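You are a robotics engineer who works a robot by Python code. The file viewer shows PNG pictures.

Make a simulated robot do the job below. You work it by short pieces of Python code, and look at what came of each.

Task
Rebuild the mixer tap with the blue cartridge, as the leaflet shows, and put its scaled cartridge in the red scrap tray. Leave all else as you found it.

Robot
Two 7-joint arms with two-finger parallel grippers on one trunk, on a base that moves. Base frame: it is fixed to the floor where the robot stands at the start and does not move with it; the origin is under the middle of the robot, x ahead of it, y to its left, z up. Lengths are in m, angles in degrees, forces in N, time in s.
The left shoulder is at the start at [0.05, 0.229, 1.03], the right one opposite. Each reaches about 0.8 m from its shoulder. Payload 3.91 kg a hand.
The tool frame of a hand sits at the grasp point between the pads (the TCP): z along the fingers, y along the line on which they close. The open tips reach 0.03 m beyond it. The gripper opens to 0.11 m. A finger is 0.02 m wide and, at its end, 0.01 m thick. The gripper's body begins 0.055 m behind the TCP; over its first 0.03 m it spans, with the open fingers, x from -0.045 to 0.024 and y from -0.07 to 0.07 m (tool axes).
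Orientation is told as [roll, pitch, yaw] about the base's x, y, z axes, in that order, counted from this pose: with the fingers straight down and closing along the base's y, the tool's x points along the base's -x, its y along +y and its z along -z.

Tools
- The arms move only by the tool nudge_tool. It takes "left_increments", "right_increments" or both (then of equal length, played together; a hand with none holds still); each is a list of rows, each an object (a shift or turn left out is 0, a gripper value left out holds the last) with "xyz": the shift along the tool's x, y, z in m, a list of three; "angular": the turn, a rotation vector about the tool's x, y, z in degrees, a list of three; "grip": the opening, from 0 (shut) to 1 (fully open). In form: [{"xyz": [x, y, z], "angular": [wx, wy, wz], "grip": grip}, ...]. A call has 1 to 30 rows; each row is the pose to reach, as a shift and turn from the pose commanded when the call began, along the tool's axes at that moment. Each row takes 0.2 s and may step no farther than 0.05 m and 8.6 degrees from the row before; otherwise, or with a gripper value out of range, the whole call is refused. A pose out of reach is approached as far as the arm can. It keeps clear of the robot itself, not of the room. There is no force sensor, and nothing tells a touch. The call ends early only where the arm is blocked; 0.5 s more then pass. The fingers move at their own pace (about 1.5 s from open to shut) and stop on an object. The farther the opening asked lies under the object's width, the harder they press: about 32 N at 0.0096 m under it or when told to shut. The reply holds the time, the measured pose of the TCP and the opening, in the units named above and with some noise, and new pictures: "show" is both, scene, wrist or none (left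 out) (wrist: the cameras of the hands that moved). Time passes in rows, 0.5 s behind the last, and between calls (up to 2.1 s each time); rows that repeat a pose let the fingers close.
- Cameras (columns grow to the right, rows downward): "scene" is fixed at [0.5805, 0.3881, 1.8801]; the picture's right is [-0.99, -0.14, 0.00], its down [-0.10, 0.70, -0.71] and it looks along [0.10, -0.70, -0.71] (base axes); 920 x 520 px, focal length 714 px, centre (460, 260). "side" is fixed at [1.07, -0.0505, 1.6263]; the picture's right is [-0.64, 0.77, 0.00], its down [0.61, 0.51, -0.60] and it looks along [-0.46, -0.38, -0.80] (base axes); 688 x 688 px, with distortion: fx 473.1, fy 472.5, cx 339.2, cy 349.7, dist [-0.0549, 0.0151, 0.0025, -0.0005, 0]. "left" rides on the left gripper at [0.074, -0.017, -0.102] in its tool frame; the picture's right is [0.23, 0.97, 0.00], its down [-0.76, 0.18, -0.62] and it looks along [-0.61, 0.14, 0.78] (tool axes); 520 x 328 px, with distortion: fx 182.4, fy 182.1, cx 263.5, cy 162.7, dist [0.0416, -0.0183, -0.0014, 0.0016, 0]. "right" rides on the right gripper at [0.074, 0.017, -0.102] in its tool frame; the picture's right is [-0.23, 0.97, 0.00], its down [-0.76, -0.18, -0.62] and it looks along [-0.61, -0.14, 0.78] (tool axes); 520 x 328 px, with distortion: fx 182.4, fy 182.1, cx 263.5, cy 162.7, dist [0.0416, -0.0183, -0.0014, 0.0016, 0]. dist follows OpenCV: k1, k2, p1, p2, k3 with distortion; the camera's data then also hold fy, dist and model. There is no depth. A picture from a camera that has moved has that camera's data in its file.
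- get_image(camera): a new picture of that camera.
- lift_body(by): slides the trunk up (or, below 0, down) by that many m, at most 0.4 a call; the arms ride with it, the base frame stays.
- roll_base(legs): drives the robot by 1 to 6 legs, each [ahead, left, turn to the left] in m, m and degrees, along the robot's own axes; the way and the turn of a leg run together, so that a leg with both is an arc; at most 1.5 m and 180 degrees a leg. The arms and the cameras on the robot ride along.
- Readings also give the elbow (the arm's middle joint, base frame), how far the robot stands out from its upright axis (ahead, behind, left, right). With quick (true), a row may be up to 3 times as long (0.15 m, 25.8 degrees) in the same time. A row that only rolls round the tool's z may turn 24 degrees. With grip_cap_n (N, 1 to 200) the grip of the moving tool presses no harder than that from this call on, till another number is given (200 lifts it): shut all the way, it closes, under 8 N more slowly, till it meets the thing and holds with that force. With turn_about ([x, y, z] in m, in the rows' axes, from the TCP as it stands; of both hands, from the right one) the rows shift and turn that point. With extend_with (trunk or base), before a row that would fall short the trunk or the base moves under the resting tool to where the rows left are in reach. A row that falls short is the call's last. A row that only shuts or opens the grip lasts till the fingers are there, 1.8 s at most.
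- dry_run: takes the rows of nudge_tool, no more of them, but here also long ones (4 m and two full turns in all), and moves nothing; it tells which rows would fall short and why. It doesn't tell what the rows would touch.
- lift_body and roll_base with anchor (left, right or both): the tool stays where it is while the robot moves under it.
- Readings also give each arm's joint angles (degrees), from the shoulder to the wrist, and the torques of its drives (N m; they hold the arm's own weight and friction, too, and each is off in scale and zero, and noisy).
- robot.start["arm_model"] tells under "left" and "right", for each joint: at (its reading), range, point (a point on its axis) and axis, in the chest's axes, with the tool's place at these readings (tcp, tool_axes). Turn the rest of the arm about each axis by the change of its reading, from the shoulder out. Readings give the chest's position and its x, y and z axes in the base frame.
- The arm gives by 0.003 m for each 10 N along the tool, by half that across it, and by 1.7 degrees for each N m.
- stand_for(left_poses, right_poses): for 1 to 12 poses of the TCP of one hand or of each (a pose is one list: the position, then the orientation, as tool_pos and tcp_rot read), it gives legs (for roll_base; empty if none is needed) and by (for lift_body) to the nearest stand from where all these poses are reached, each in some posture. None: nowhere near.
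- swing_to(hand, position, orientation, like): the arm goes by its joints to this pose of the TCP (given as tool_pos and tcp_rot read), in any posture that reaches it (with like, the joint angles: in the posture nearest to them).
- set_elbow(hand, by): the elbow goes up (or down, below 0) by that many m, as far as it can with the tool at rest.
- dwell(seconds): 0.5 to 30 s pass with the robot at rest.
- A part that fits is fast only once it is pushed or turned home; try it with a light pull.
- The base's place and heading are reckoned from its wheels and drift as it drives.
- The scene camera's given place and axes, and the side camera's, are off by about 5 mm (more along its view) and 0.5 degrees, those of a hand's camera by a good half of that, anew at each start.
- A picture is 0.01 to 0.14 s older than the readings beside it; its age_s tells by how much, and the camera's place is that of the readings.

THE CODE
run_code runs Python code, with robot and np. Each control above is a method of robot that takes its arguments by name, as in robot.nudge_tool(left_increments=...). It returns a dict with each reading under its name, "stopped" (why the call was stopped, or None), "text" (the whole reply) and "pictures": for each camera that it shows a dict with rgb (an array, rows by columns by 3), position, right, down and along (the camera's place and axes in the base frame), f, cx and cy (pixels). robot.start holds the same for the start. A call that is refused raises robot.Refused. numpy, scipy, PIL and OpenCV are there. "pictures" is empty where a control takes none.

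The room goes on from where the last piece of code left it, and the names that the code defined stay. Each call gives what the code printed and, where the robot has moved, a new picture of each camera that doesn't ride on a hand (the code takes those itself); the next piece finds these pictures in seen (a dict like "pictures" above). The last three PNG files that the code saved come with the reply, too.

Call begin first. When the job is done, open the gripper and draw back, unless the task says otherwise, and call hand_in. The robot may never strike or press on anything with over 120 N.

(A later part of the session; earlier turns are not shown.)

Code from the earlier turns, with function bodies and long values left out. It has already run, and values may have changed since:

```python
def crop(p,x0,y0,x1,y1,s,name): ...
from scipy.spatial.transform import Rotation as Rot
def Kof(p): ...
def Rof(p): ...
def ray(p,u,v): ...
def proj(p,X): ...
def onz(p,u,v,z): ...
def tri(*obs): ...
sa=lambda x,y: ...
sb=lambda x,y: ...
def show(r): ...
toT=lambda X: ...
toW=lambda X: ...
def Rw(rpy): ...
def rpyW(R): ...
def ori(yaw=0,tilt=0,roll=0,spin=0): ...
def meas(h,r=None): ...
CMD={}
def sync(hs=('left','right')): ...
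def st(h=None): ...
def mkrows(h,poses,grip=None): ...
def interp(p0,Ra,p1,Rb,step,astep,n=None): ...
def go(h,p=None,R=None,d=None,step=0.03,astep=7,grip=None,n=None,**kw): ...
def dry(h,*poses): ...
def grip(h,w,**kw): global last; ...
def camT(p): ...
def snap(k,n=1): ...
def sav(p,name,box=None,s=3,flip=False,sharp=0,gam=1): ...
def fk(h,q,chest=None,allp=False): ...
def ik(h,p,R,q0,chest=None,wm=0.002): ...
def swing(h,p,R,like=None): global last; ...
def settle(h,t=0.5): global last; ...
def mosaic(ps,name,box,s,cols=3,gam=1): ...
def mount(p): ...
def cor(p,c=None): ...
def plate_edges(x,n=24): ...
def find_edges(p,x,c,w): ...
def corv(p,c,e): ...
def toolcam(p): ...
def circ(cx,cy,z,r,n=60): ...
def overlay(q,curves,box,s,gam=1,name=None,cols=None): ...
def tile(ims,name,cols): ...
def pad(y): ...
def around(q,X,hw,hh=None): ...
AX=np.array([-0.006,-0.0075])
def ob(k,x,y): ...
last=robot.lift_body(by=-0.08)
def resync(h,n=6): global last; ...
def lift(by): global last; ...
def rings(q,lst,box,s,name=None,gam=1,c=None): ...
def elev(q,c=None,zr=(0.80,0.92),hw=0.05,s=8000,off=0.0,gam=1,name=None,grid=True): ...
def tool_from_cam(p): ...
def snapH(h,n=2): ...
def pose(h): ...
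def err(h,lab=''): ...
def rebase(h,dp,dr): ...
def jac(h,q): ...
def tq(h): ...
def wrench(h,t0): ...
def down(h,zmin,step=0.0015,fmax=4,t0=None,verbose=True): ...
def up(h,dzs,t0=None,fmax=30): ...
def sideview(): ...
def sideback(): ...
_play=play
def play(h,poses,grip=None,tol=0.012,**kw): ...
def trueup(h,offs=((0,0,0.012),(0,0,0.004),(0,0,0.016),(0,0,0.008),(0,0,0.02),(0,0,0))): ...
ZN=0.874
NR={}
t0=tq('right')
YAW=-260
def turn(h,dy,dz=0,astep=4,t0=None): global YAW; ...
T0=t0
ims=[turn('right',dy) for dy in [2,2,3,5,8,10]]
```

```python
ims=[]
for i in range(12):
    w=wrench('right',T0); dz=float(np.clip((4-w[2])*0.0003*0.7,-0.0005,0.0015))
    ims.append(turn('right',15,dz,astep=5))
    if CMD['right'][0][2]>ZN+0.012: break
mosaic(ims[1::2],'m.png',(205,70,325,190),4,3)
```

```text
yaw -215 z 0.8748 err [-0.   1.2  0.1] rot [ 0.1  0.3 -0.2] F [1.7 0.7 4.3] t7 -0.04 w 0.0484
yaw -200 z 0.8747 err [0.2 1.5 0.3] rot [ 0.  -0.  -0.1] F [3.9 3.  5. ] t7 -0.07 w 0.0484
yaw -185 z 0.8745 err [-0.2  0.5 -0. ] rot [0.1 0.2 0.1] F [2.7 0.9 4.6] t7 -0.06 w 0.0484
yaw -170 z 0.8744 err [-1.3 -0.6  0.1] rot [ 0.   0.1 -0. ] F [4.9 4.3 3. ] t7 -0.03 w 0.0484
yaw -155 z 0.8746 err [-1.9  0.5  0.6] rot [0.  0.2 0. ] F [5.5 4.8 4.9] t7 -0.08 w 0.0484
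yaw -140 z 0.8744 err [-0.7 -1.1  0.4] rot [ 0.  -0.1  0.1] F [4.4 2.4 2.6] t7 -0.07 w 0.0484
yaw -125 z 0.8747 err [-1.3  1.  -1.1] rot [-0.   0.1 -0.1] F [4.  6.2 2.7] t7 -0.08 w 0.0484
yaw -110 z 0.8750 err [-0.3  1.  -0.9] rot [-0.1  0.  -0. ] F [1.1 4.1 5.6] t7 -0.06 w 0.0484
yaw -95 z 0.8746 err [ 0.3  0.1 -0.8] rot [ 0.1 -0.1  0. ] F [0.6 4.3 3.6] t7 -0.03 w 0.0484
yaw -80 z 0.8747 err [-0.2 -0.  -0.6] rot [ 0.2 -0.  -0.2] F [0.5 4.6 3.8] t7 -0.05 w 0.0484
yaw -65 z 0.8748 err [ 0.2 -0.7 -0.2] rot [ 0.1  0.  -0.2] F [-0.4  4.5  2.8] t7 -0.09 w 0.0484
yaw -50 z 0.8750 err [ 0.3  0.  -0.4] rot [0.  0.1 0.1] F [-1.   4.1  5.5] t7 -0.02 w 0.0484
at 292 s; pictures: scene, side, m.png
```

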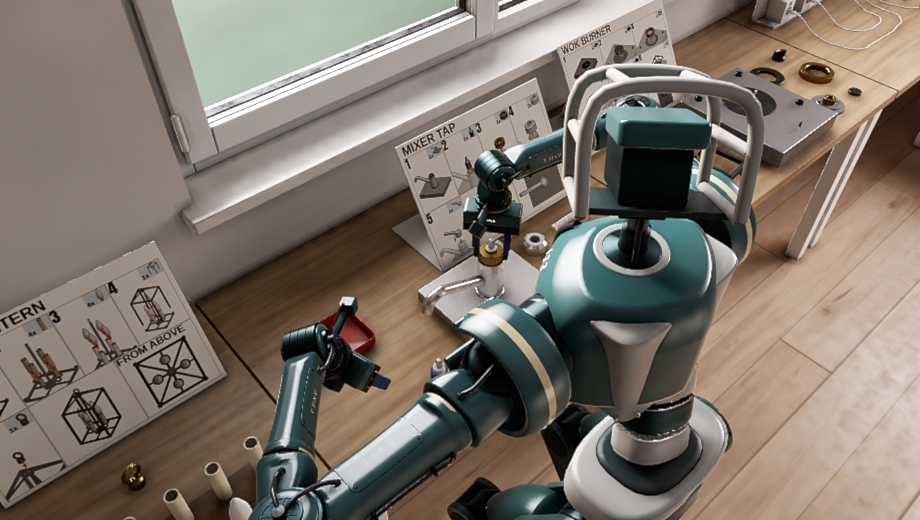

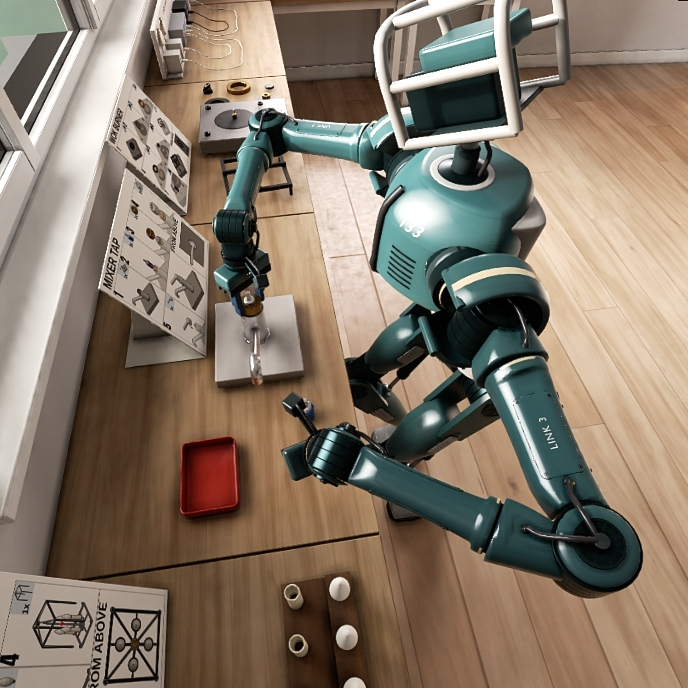

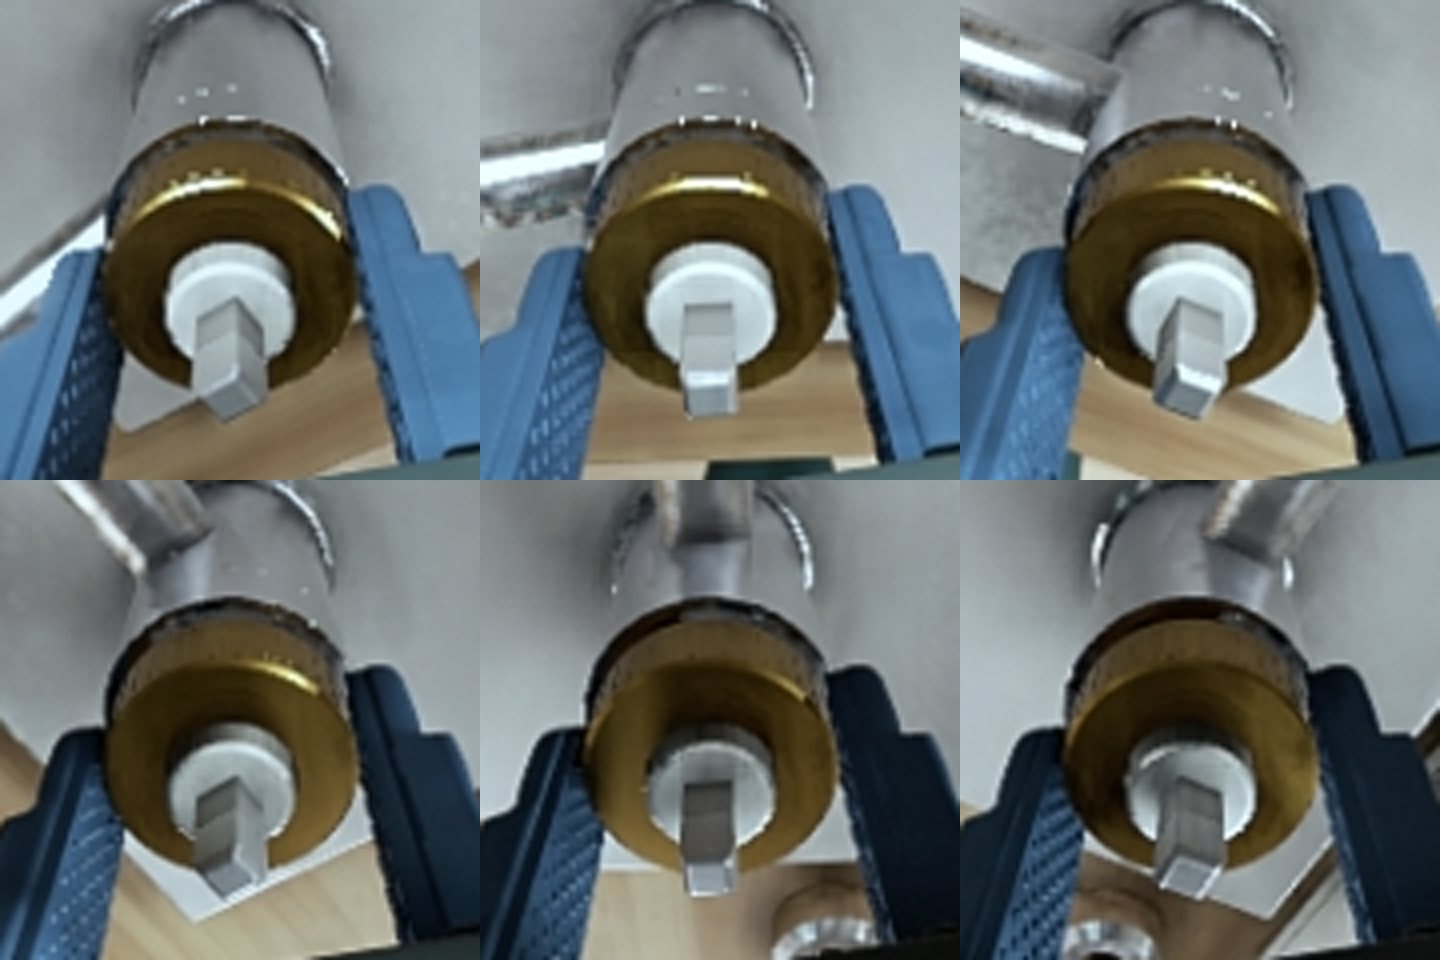

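```python
s0=snapH('right'); print(s0['tp'])
ims=up('right',[0.0015,0.0015,0.0015],fmax=9)
mosaic([s0]+ims,'m.png',(205,70,325,190),4,4)
```

```text
[-0.0057 -0.0075  0.8747]
z 0.8765 err [ 0.3 -0.  -1.9] F [-1.7 -2.1  3.2] M [ 0.39 -0.25 -0.06] w 0.0484
z 0.8780 err [ 0.2  0.  -3.4] F [-2.7 -2.5  5.9] M [ 0.31 -0.27 -0.1 ] w 0.0484
z 0.8795 err [ 0.2  0.  -4.9] F [-3.7 -3.8  9.8] M [ 0.42 -0.32 -0.12] w 0.0484
at 293 s; pictures: scene, side, m.png
```

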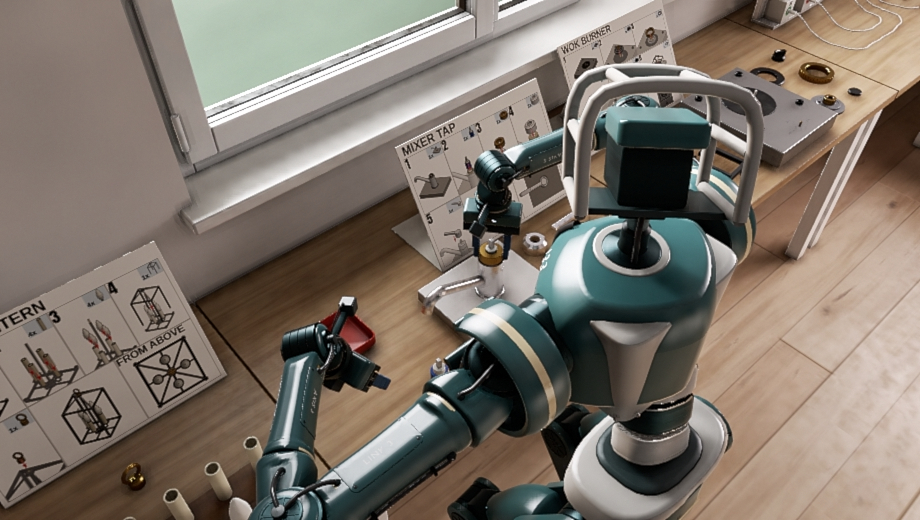

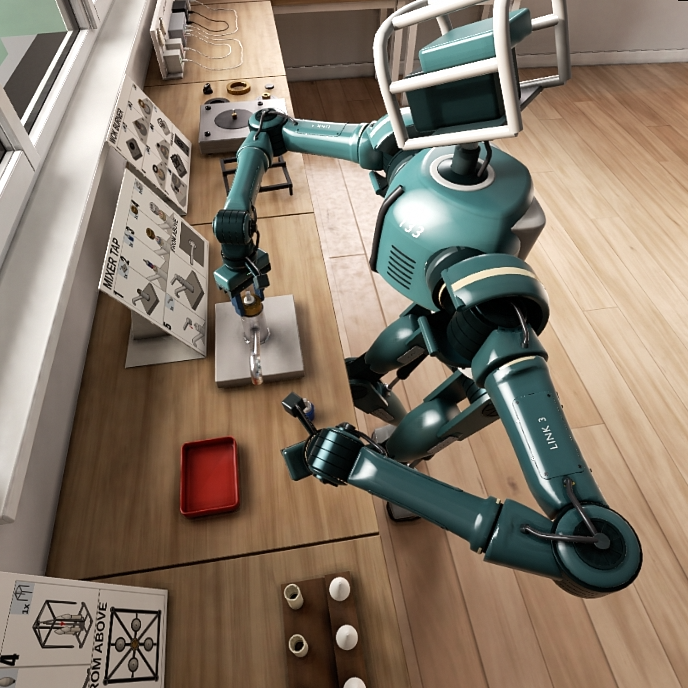

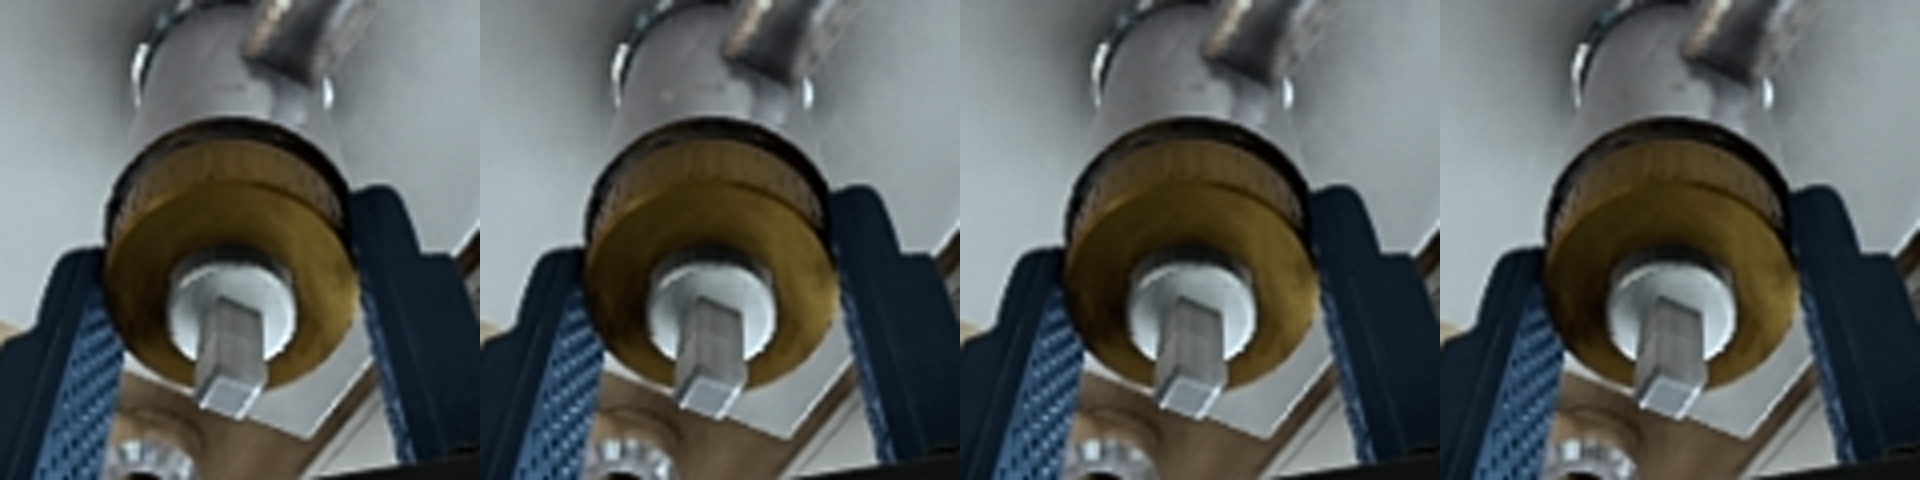

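```python
go('right',[*AX,0.8765],step=0.003); ims=[]
for i in range(7):
    ims.append(turn('right',15,0.00005,astep=5))
mosaic(ims[:],'m.png',(205,70,325,190),4,4); st('right')
```

```text
yaw -35 z 0.8765 err [ 0.  -0.8  0.2] rot [-0.  -0.1 -0.2] F [-0.6  4.1  7.1] t7 -0.06 w 0.0484
yaw -20 z 0.8766 err [-0.4  0.6 -1.4] rot [ 0. -0. -0.] F [2.3 6.6 6.1] t7 -0.03 w 0.0484
yaw -5 z 0.8766 err [-0.3  0.6 -1. ] rot [ 0.  0. -0.] F [-0.6  4.   7.9] t7 -0.07 w 0.0484
yaw 10 z 0.8767 err [ 0.1  0.2 -1.1] rot [ 0.  -0.1 -0.2] F [-1.7  1.9  6.4] t7 -0.05 w 0.0484
yaw 25 z 0.8767 err [ 0.4  0.3 -2.1] rot [-0.  -0.1  0. ] F [-4.   2.4  6.4] t7 0.01 w 0.0484
yaw 40 z 0.8768 err [ 0.4  0.2 -0.7] rot [ 0.  -0.2 -0.1] F [1.5 1.6 7.7] t7 -0.08 w 0.0484
yaw 55 z 0.8768 err [-0.5  0.3 -0.6] rot [ 0.  -0.1 -0.1] F [2.6 0.1 5.4] t7 -0.09 w 0.0484
right p [-0.0064 -0.0081  0.8757] rpy [ 0.  -0.1 54.8] err mm [-0.4 -0.6 -1.1] rot err [ 0.1 -0.1 -0.2] w 0.0484 q [86.4, 35.8, -95.9, 111.2, -95.7, 83.5, -159.0] tq [11.01, 0.59, 9.6, 0.59, -0.38, -0.06, -0.09] elb [-0.1  -0.29  1.1 ]
at 302 s; pictures: scene, side, m.png
```

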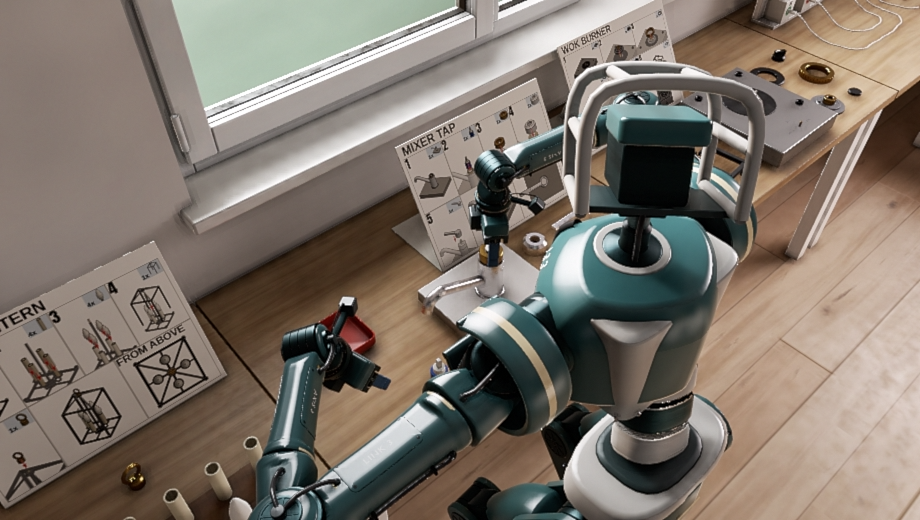

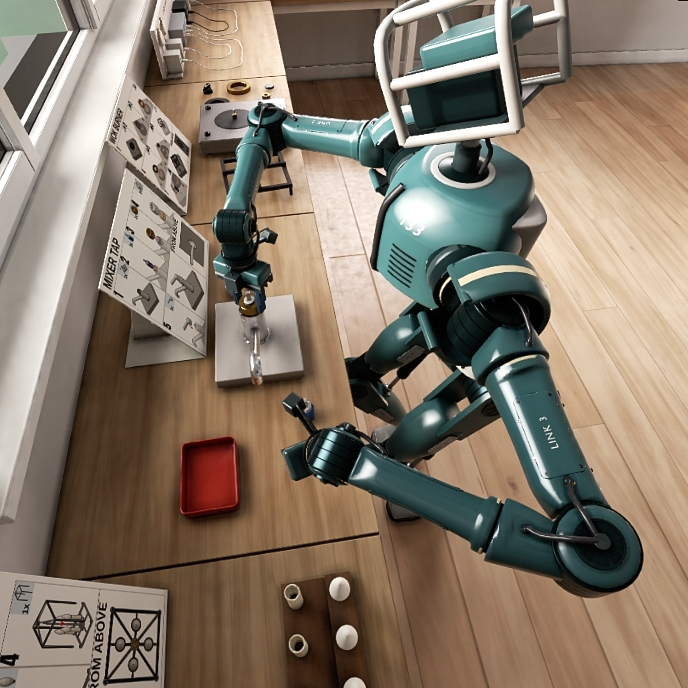

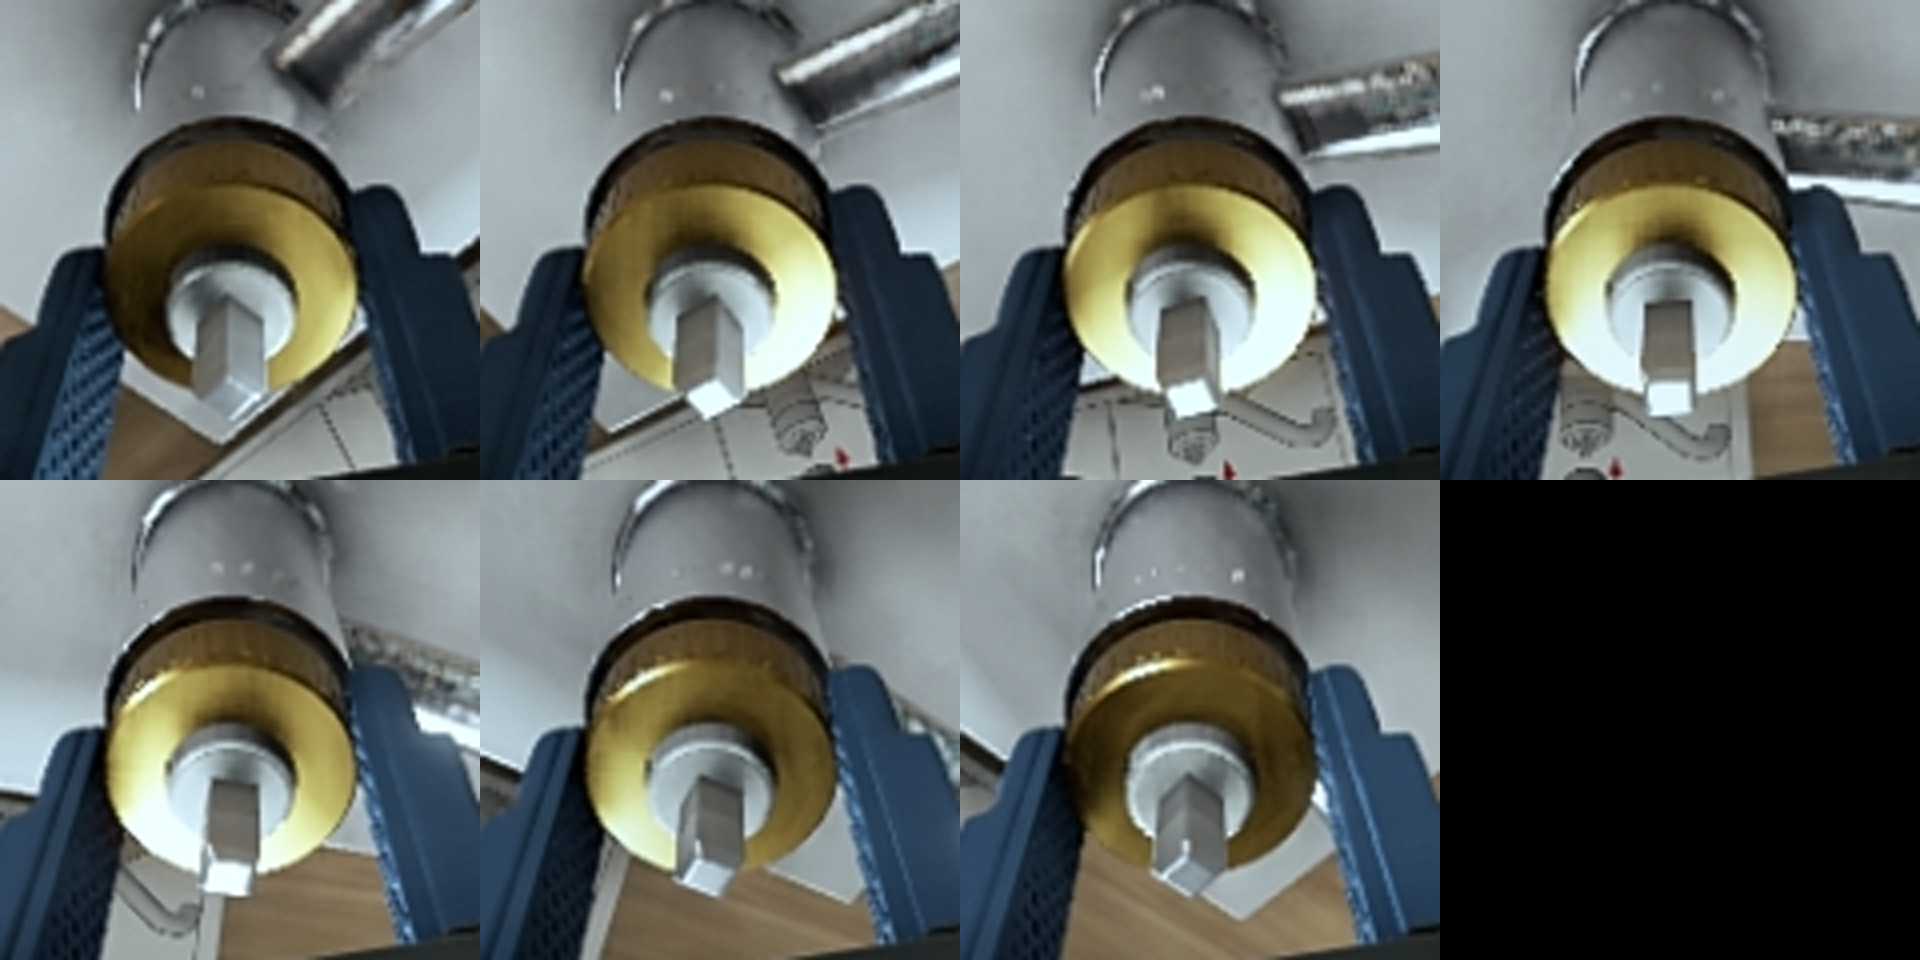

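```python
TOT=315
def regrip(y1,z,w=0.066):
    global YAW,T0
    go('right',[*AX,z],step=0.003); grip('right',0.054); grip('right',w)
    while abs(YAW-y1)>1e-6:
        YAW+=float(np.clip(y1-YAW,-120,120)); go('right',R=ori(YAW),astep=20)
    settle('right'); s=snapH('right'); T0=tq('right'); grip('right',0.056); grip('right',0); return s
s1=regrip(-260,0.8753)
go('right',d=[0,0,0.0017],step=0.002); ims=[]
for i in range(21):
    ims.append(turn('right',15,0.0000625,astep=5)); TOT+=15
    if i>1 and all(((s['tp']-s['cmd'][0])[2]>-0.0006) for s in ims[-3:]): break
print(TOT); mosaic([s1]+ims[::3],'m.png',(205,70,325,190),4,4)
```

```text
yaw -245 z 0.8771 err [-1.4  0.9 -1.7] rot [ 0.2 -0.  -0.1] F [ 0.4 -2.1  5.7] t7 -0.09 w 0.0482
yaw -230 z 0.8771 err [-0.9  0.5 -0.9] rot [ 0.2  0.1 -0.2] F [ 0.1 -2.5  5.9] t7 -0.06 w 0.0482
yaw -215 z 0.8772 err [-1.8 -0.1 -1.8] rot [0.1 0.1 0.1] F [3.9 2.6 5.2] t7 -0.08 w 0.0482
yaw -200 z 0.8772 err [-0.5  0.8 -1.2] rot [0.1 0.1 0.1] F [2.5 0.8 5.1] t7 -0.05 w 0.0482
yaw -185 z 0.8773 err [-0.3 -0.3 -1.8] rot [ 0.1  0.1 -0.1] F [ 1.5 -1.2  5.7] t7 -0.06 w 0.0482
yaw -170 z 0.8774 err [-1.4  0.9 -1.9] rot [0.  0.1 0.1] F [2.5 0.8 5.3] t7 -0.03 w 0.0482
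yaw -155 z 0.8774 err [-1.2 -0.3 -0.9] rot [-0.   0.1 -0.1] F [3.5 1.1 5.1] t7 -0.05 w 0.0482
yaw -140 z 0.8775 err [-1.2  0.7 -2.3] rot [-0.   0.1 -0.3] F [ 0.8 -1.2  5.9] t7 -0.06 w 0.0482
yaw -125 z 0.8776 err [-1.  -0.5 -1.2] rot [-0.   0.2 -0.3] F [4.  2.6 4.5] t7 0.00 w 0.0482
yaw -110 z 0.8776 err [-0.1 -0.3 -1.8] rot [0.1 0.1 0. ] F [3.8 1.7 5. ] t7 0.02 w 0.0482
yaw -95 z 0.8777 err [-1.1  0.4 -2.7] rot [ 0.1  0.1 -0.2] F [4.6 5.2 5.2] t7 -0.06 w 0.0482
yaw -80 z 0.8777 err [-1.1 -0.3 -1.9] rot [ 0.1  0.1 -0. ] F [4.1 5.3 5.1] t7 -0.07 w 0.0482
yaw -65 z 0.8778 err [-1.4 -0.9 -1.4] rot [-0.   0.1 -0.1] F [4.  5.8 5. ] t7 -0.03 w 0.0482
yaw -50 z 0.8779 err [-0.2 -0.2 -1.3] rot [-0.1  0.1  0.1] F [0.8 3.8 8.3] t7 -0.03 w 0.0482
yaw -35 z 0.8779 err [ 0.8 -1.1 -2.2] rot [-0.2  0.  -0.1] F [-1.   2.7  8.7] t7 -0.06 w 0.0482
yaw -20 z 0.8780 err [ 0.2 -0.8 -2.1] rot [-0.1  0.  -0.1] F [-1.5  2.1  6. ] t7 -0.04 w 0.0482
yaw -5 z 0.8781 err [ 0.3  0.7 -1.4] rot [-0.1 -0.1 -0.1] F [-0.2  4.1  5.7] t7 -0.09 w 0.0482
yaw 10 z 0.8781 err [ 1.4  0.8 -1. ] rot [-0.2 -0.2  0.1] F [-1.4  2.2  8.1] t7 -0.06 w 0.0482
yaw 25 z 0.8782 err [-1.   0.6  0.2] rot [-0.2 -0.1 -0.1] F [-1.6  2.8  7.9] t7 -0.05 w 0.0482
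yaw 40 z 0.8782 err [-0.5  0.3 -1. ] rot [-0.2 -0.2 -0.1] F [-1.5  2.9  8. ] t7 -0.07 w 0.0482
yaw 55 z 0.8783 err [-0.3  1.7 -2. ] rot [-0.  -0.1 -0.1] F [ 0.5 -0.9  9. ] t7 0.04 w 0.0482
630
at 331 s; pictures: scene, side, m.png
```

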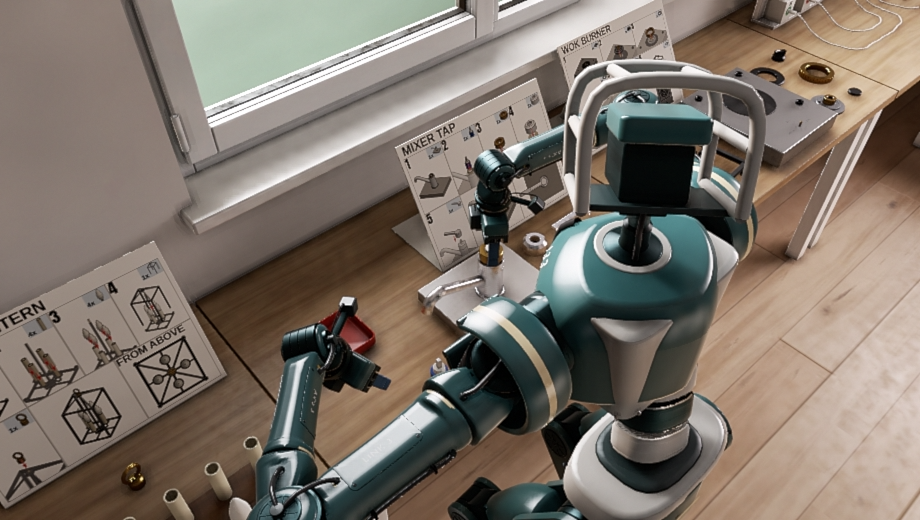

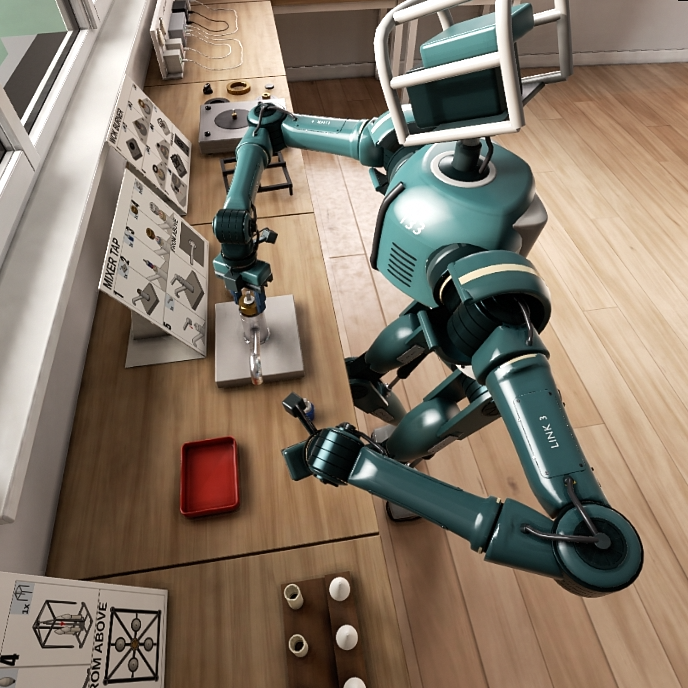

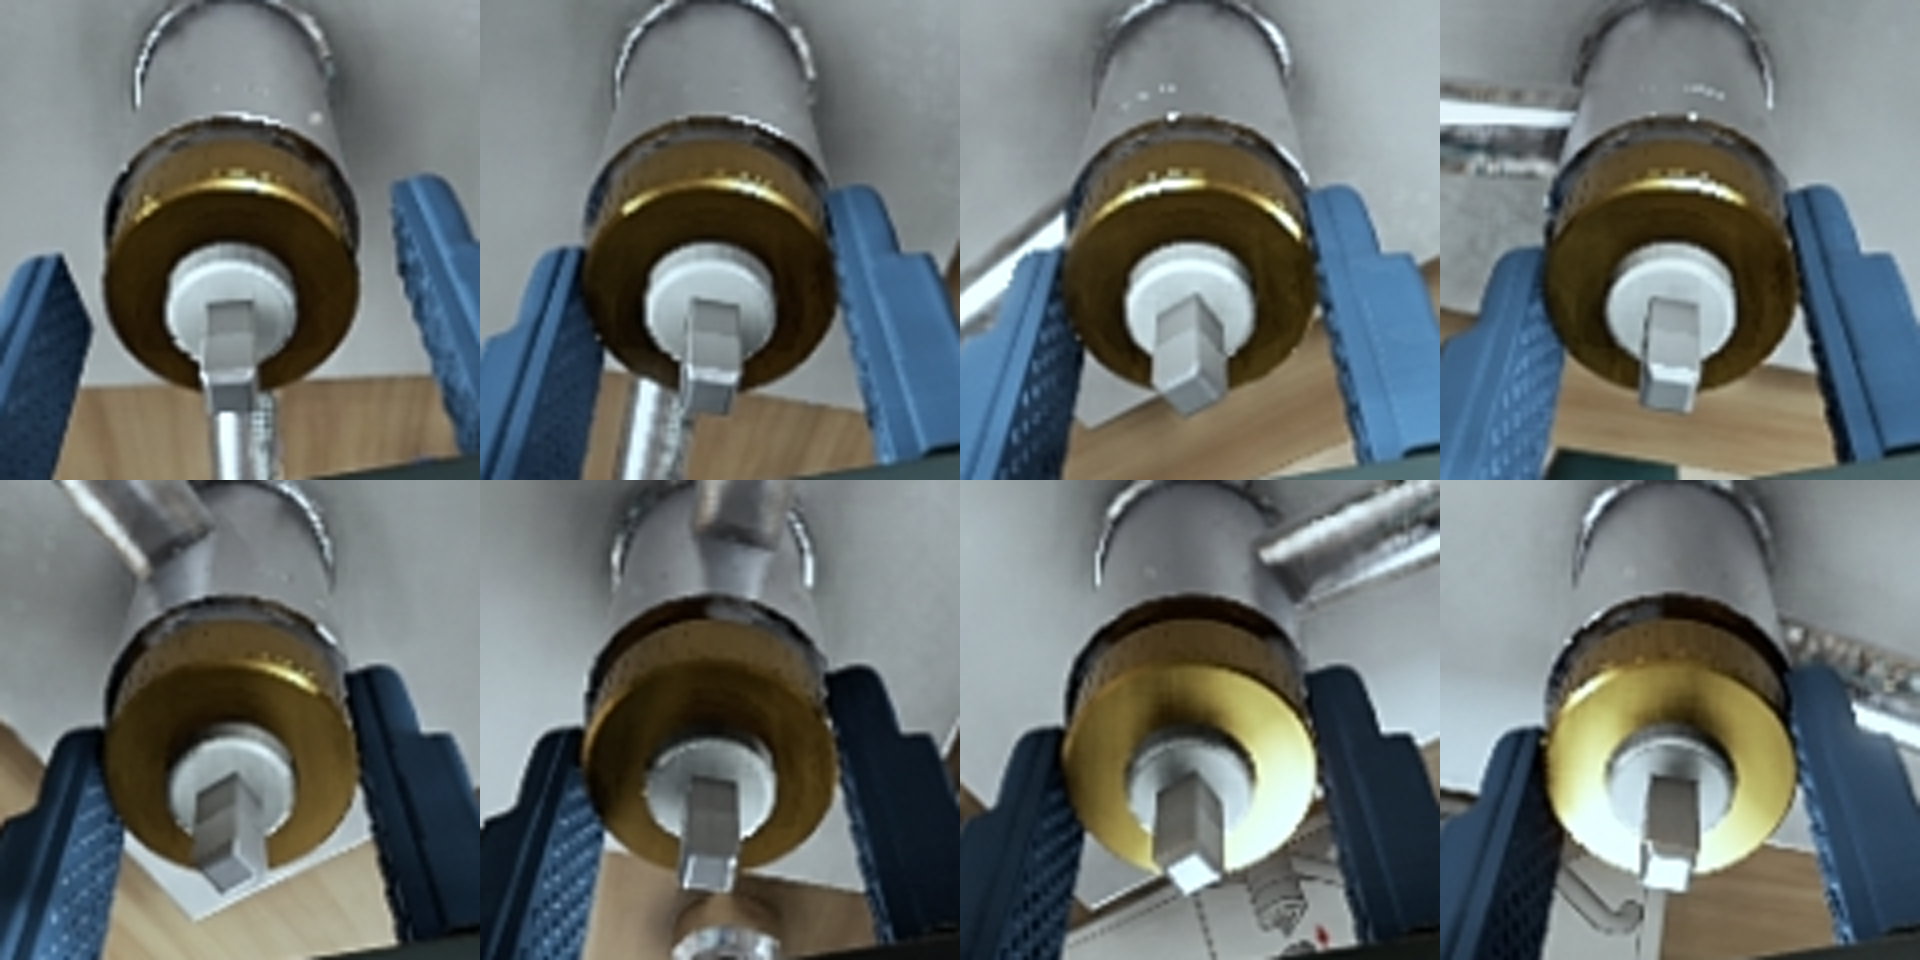

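```python
s1=regrip(-260,0.874+TOT/360*0.0015)
go('right',d=[0,0,0.002],step=0.002); ims=[]; low=0
for i in range(21):
    ims.append(turn('right',15,0.0000625,astep=5)); TOT+=15
    low=low+1 if wrench('right',T0)[2]<2.5 else 0
    if low>=2: break
print(TOT,last['chest position']); mosaic([s1]+ims[::3][:6]+[ims[-1]],'m.png',(205,70,325,190),4,4)
```

```text
yaw -245 z 0.8787 err [-1.   1.8 -0.8] rot [ 0.2 -0.2 -0.1] F [-0.1 -2.1  6. ] t7 -0.07 w 0.0482
yaw -230 z 0.8787 err [-1.9  0.9 -1.1] rot [ 0.1 -0.2 -0. ] F [ 1.1 -1.3  5.7] t7 -0.07 w 0.0482
yaw -215 z 0.8788 err [-1.   0.5 -0.8] rot [ 0.3 -0.1 -0.1] F [ 1.3 -1.6  5.8] t7 -0.06 w 0.0482
yaw -200 z 0.8789 err [-1.  -0.8 -1.3] rot [ 0.2  0.  -0.2] F [4.9 3.4 5. ] t7 -0.05 w 0.0482
yaw -185 z 0.8789 err [-0.8 -0.4 -1.2] rot [ 0.1  0.1 -0.4] F [3.8 2.2 7.3] t7 -0.06 w 0.0482
yaw -170 z 0.8790 err [-1.7 -0.8 -1.2] rot [ 0.   0.1 -0. ] F [3.  1.  4.7] t7 -0.06 w 0.0482
yaw -155 z 0.8791 err [-1.7  0.  -0.4] rot [-0.1  0.4 -0. ] F [4.6 3.1 8.1] t7 -0.07 w 0.0482
yaw -140 z 0.8791 err [-1.4 -0.7 -2.4] rot [-0.1  0.2 -0.2] F [4.6 3.  7.4] t7 -0.07 w 0.0482
yaw -125 z 0.8792 err [-2.2 -0.2 -1.9] rot [0.1 0.  0.1] F [4.1 2.8 6.7] t7 -0.05 w 0.0482
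yaw -110 z 0.8792 err [ 0.  -1.3 -0.6] rot [-0.  -0.  -0.3] F [4.  6.  5.6] t7 -0.09 w 0.0482
yaw -95 z 0.8793 err [-0.4  0.6 -1.4] rot [ 0.  -0.1 -0.1] F [2.  3.4 5.2] t7 -0.05 w 0.0482
yaw -80 z 0.8794 err [-0.3  1.  -1. ] rot [ 0.  -0.  -0.1] F [3.7 5.8 5.4] t7 0.11 w 0.0481
yaw -65 z 0.8794 err [-0.4 -0.6 -1. ] rot [-0.1 -0.1 -0.1] F [2.  4.3 5.4] t7 -0.04 w 0.0481
yaw -50 z 0.8795 err [-0.5  0.2  0. ] rot [-0.1  0.1 -0.2] F [2.  5.8 5.7] t7 -0.02 w 0.0481
yaw -35 z 0.8796 err [-0.6 -0.2 -0.1] rot [-0.   0.1 -0.2] F [-0.9  4.3  6. ] t7 -0.08 w 0.0481
yaw -20 z 0.8796 err [-1.  -0.2 -0.1] rot [-0.  0.  0.] F [-0.2  4.4  6. ] t7 -0.07 w 0.0481
yaw -5 z 0.8797 err [ 0.5  0.6 -0. ] rot [ 0.  0. -0.] F [1.8 0.4 5.9] t7 -0.09 w 0.0481
yaw 10 z 0.8797 err [ 0.4  0.5 -1.3] rot [-0.1  0.1 -0.1] F [0.6 2.7 5.5] t7 -0.07 w 0.0481
yaw 25 z 0.8798 err [0.3 0.1 0. ] rot [ 0.   0.  -0.2] F [3.7 1.8 7.8] t7 -0.05 w 0.0481
yaw 40 z 0.8799 err [-1.2 -0.2 -0.6] rot [-0.1  0.2  0.1] F [4.2 1.4 8.1] t7 -0.06 w 0.0481
yaw 55 z 0.8799 err [-0.5  1.4 -0.4] rot [-0.1  0.  -0.1] F [4.2 1.2 8.8] t7 -0.08 w 0.0481
945 [0.4152, -0.2946, 1.1216]
at 359 s; pictures: scene, side, m.png
```

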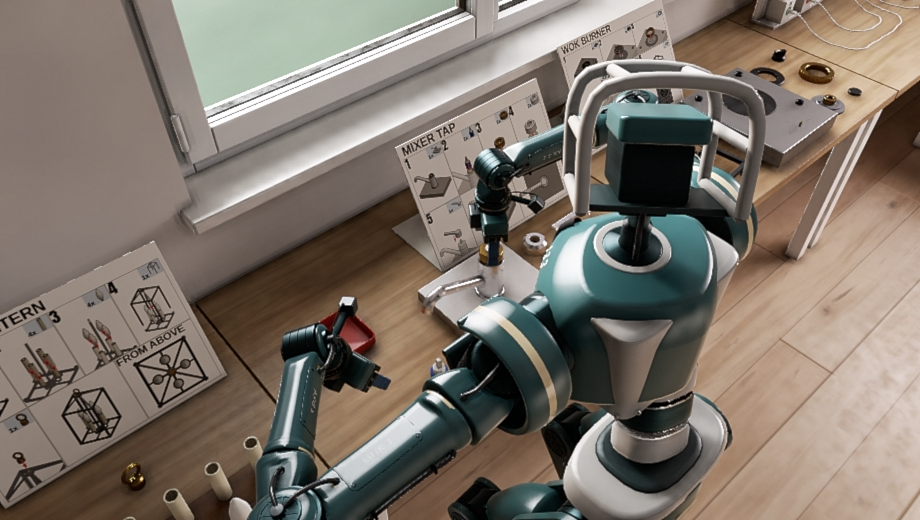

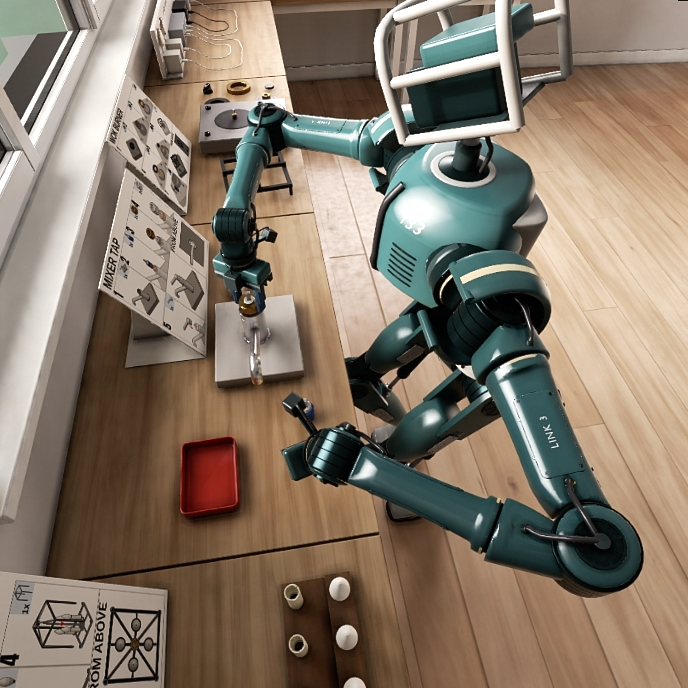

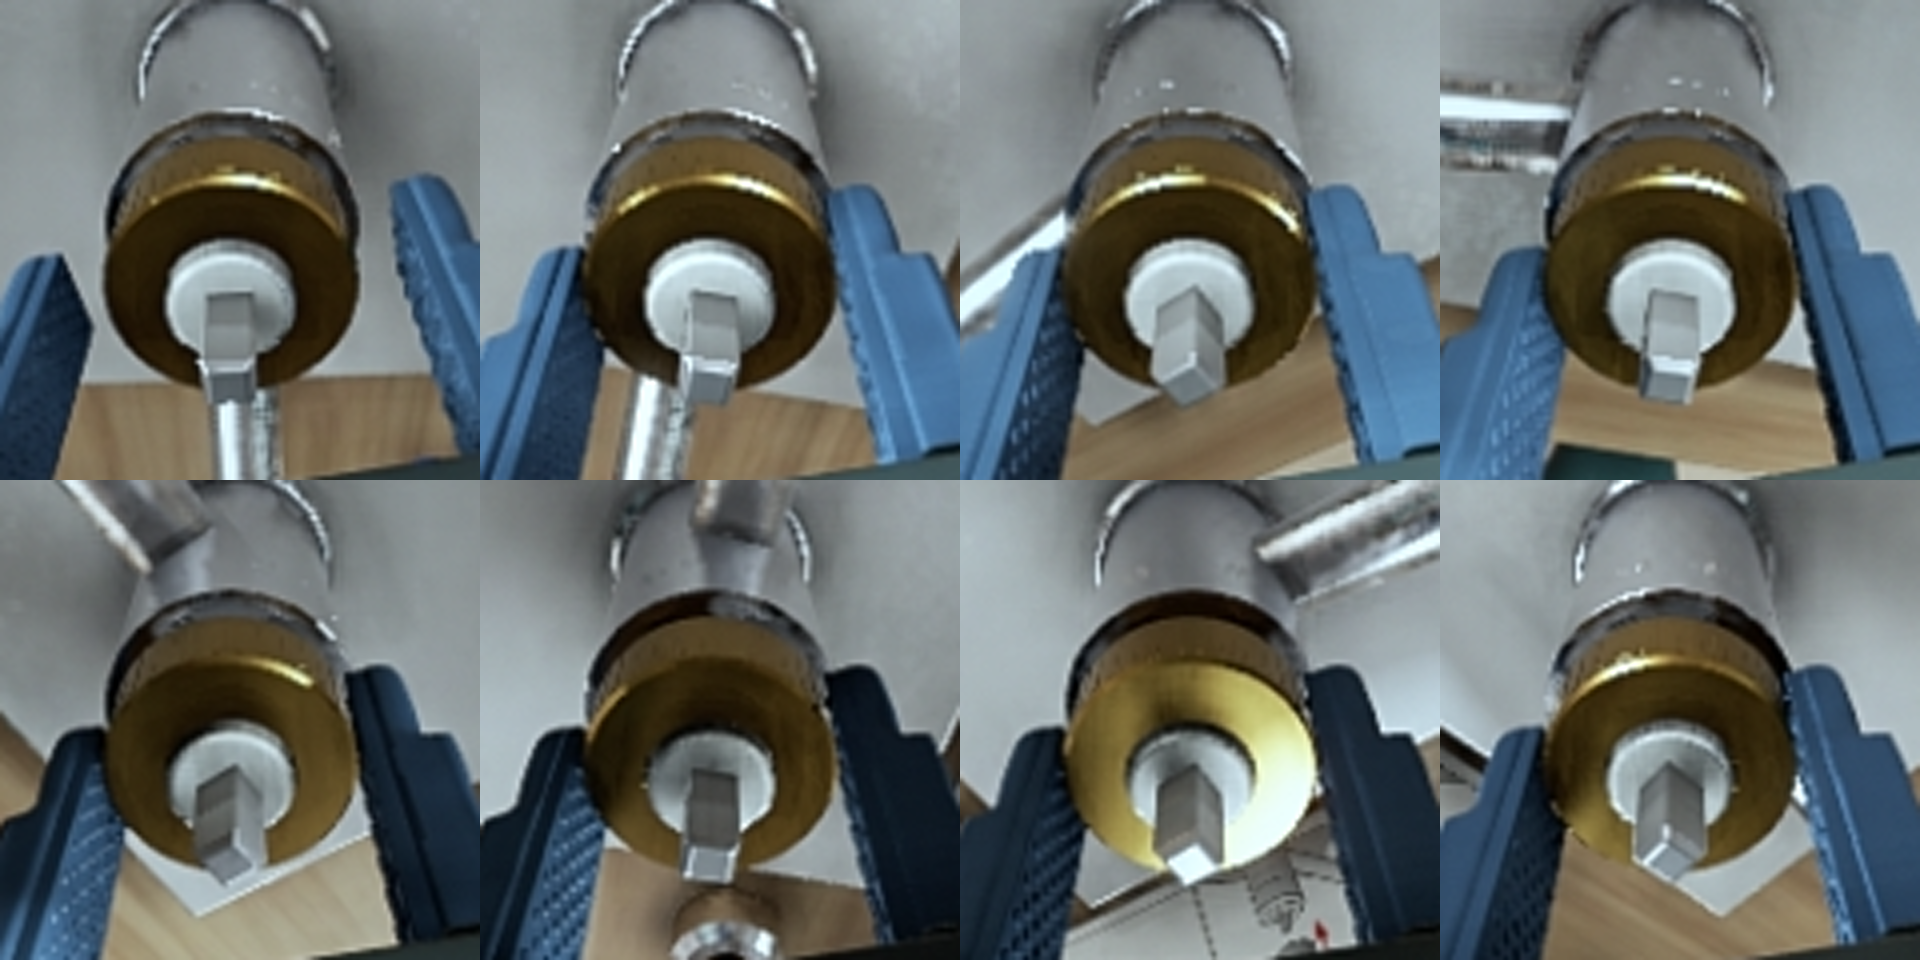

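```python
s0=snapH('right'); print(s0['tp'])
ims=up('right',[0.0015,0.0015],fmax=9)
mosaic([s0]+ims,'m.png',(205,70,325,190),4,3)
```

```text
[-0.0065 -0.0061  0.8796]
z 0.8814 err [-0.6  1.4 -1.9] F [-2.  -1.2  3.5] M [ 0.09 -0.18 -0.19] w 0.0481
z 0.8829 err [-0.6  1.3 -3.3] F [-1.5 -2.5  6.1] M [ 0.26  0.04 -0.1 ] w 0.0481
at 360 s; pictures: scene, side, m.png
```

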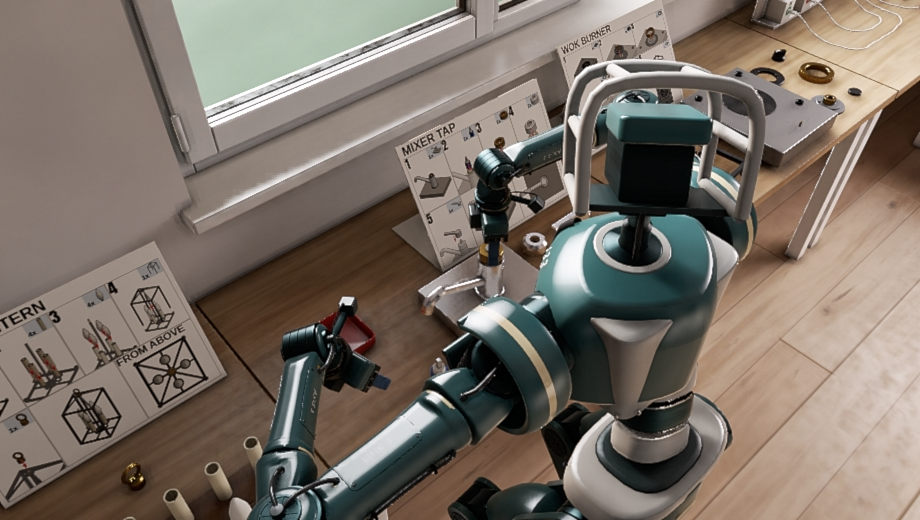

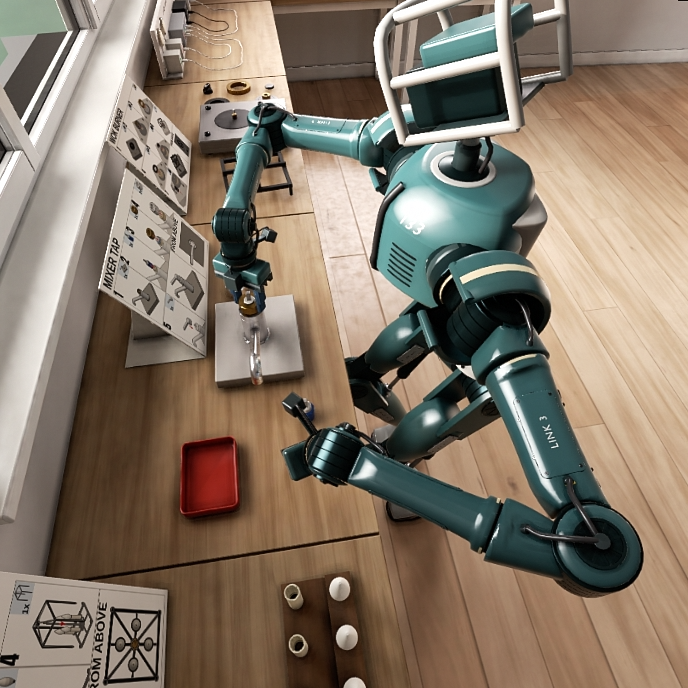

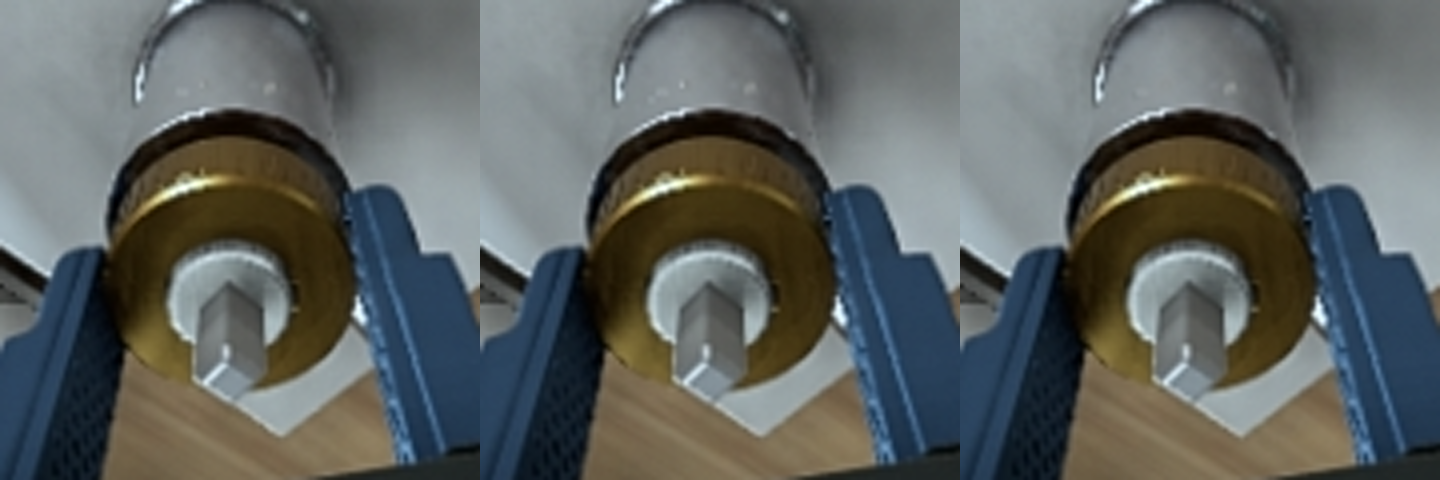

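```python
s1=regrip(-260,0.8768); print(s1['tp'])
go('right',d=[0,0,0.002],step=0.002); ims=[]; low=0
for i in range(21):
    ims.append(turn('right',15,0.0000625,astep=5)); TOT+=15
    low=low+1 if wrench('right',T0)[2]<2.5 else 0
    if low>=2: break
print(TOT,last['chest position']); mosaic([s1]+ims[::3][:6]+[ims[-1]],'m.png',(205,70,325,190),4,4)
```

```text
[-0.008  -0.0054  0.878 ]
yaw -245 z 0.8789 err [-0.5  2.7 -0.4] rot [ 0.3 -0.  -0.3] F [-1.  -2.5  5.6] t7 -0.06 w 0.0482
yaw -230 z 0.8789 err [-0.6  2.1  0.1] rot [0.4 0.1 0. ] F [ 2.8 -3.4  5.8] t7 -0.06 w 0.0482
yaw -215 z 0.8790 err [-1.1  1.5 -1.2] rot [0.2 0.  0.2] F [ 2.8 -2.9  5. ] t7 -0.04 w 0.0482
yaw -200 z 0.8790 err [-2.3 -0.9 -0.3] rot [0.1 0.2 0.1] F [ 4.3 -1.1  5.1] t7 -0.07 w 0.0482
yaw -185 z 0.8791 err [-2.7  0.7 -1.3] rot [0.1 0.3 0. ] F [ 5.5 -0.2  4.6] t7 -0.07 w 0.0482
yaw -170 z 0.8792 err [-2.  -0.1  0.3] rot [ 0.1  0.2 -0. ] F [4.2 2.8 4.9] t7 -0.07 w 0.0482
yaw -155 z 0.8792 err [-1.5 -0.8  0.2] rot [ 0.1  0.2 -0.1] F [4.2 2.9 3.7] t7 -0.08 w 0.0482
yaw -140 z 0.8793 err [-1.1 -0.2 -0.6] rot [ 0.1  0.2 -0.1] F [3.4 1.1 3.8] t7 -0.06 w 0.0482
yaw -125 z 0.8794 err [-1.4 -1.4 -0.3] rot [0.1 0.1 0. ] F [4.7 2.8 5. ] t7 -0.07 w 0.0482
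yaw -110 z 0.8794 err [-1.1 -0.4  3.5] rot [-0.1 -0.1 -0.1] F [5.  6.9 0.9] t7 -0.06 w 0.0482
yaw -95 z 0.8795 err [-0.7 -0.5  3.1] rot [ 0.1  0.  -0.1] F [4.1 6.3 0.5] t7 -0.02 w 0.0482
1110 [0.4141, -0.2952, 1.1181]
at 379 s; pictures: scene, side, m.png
```

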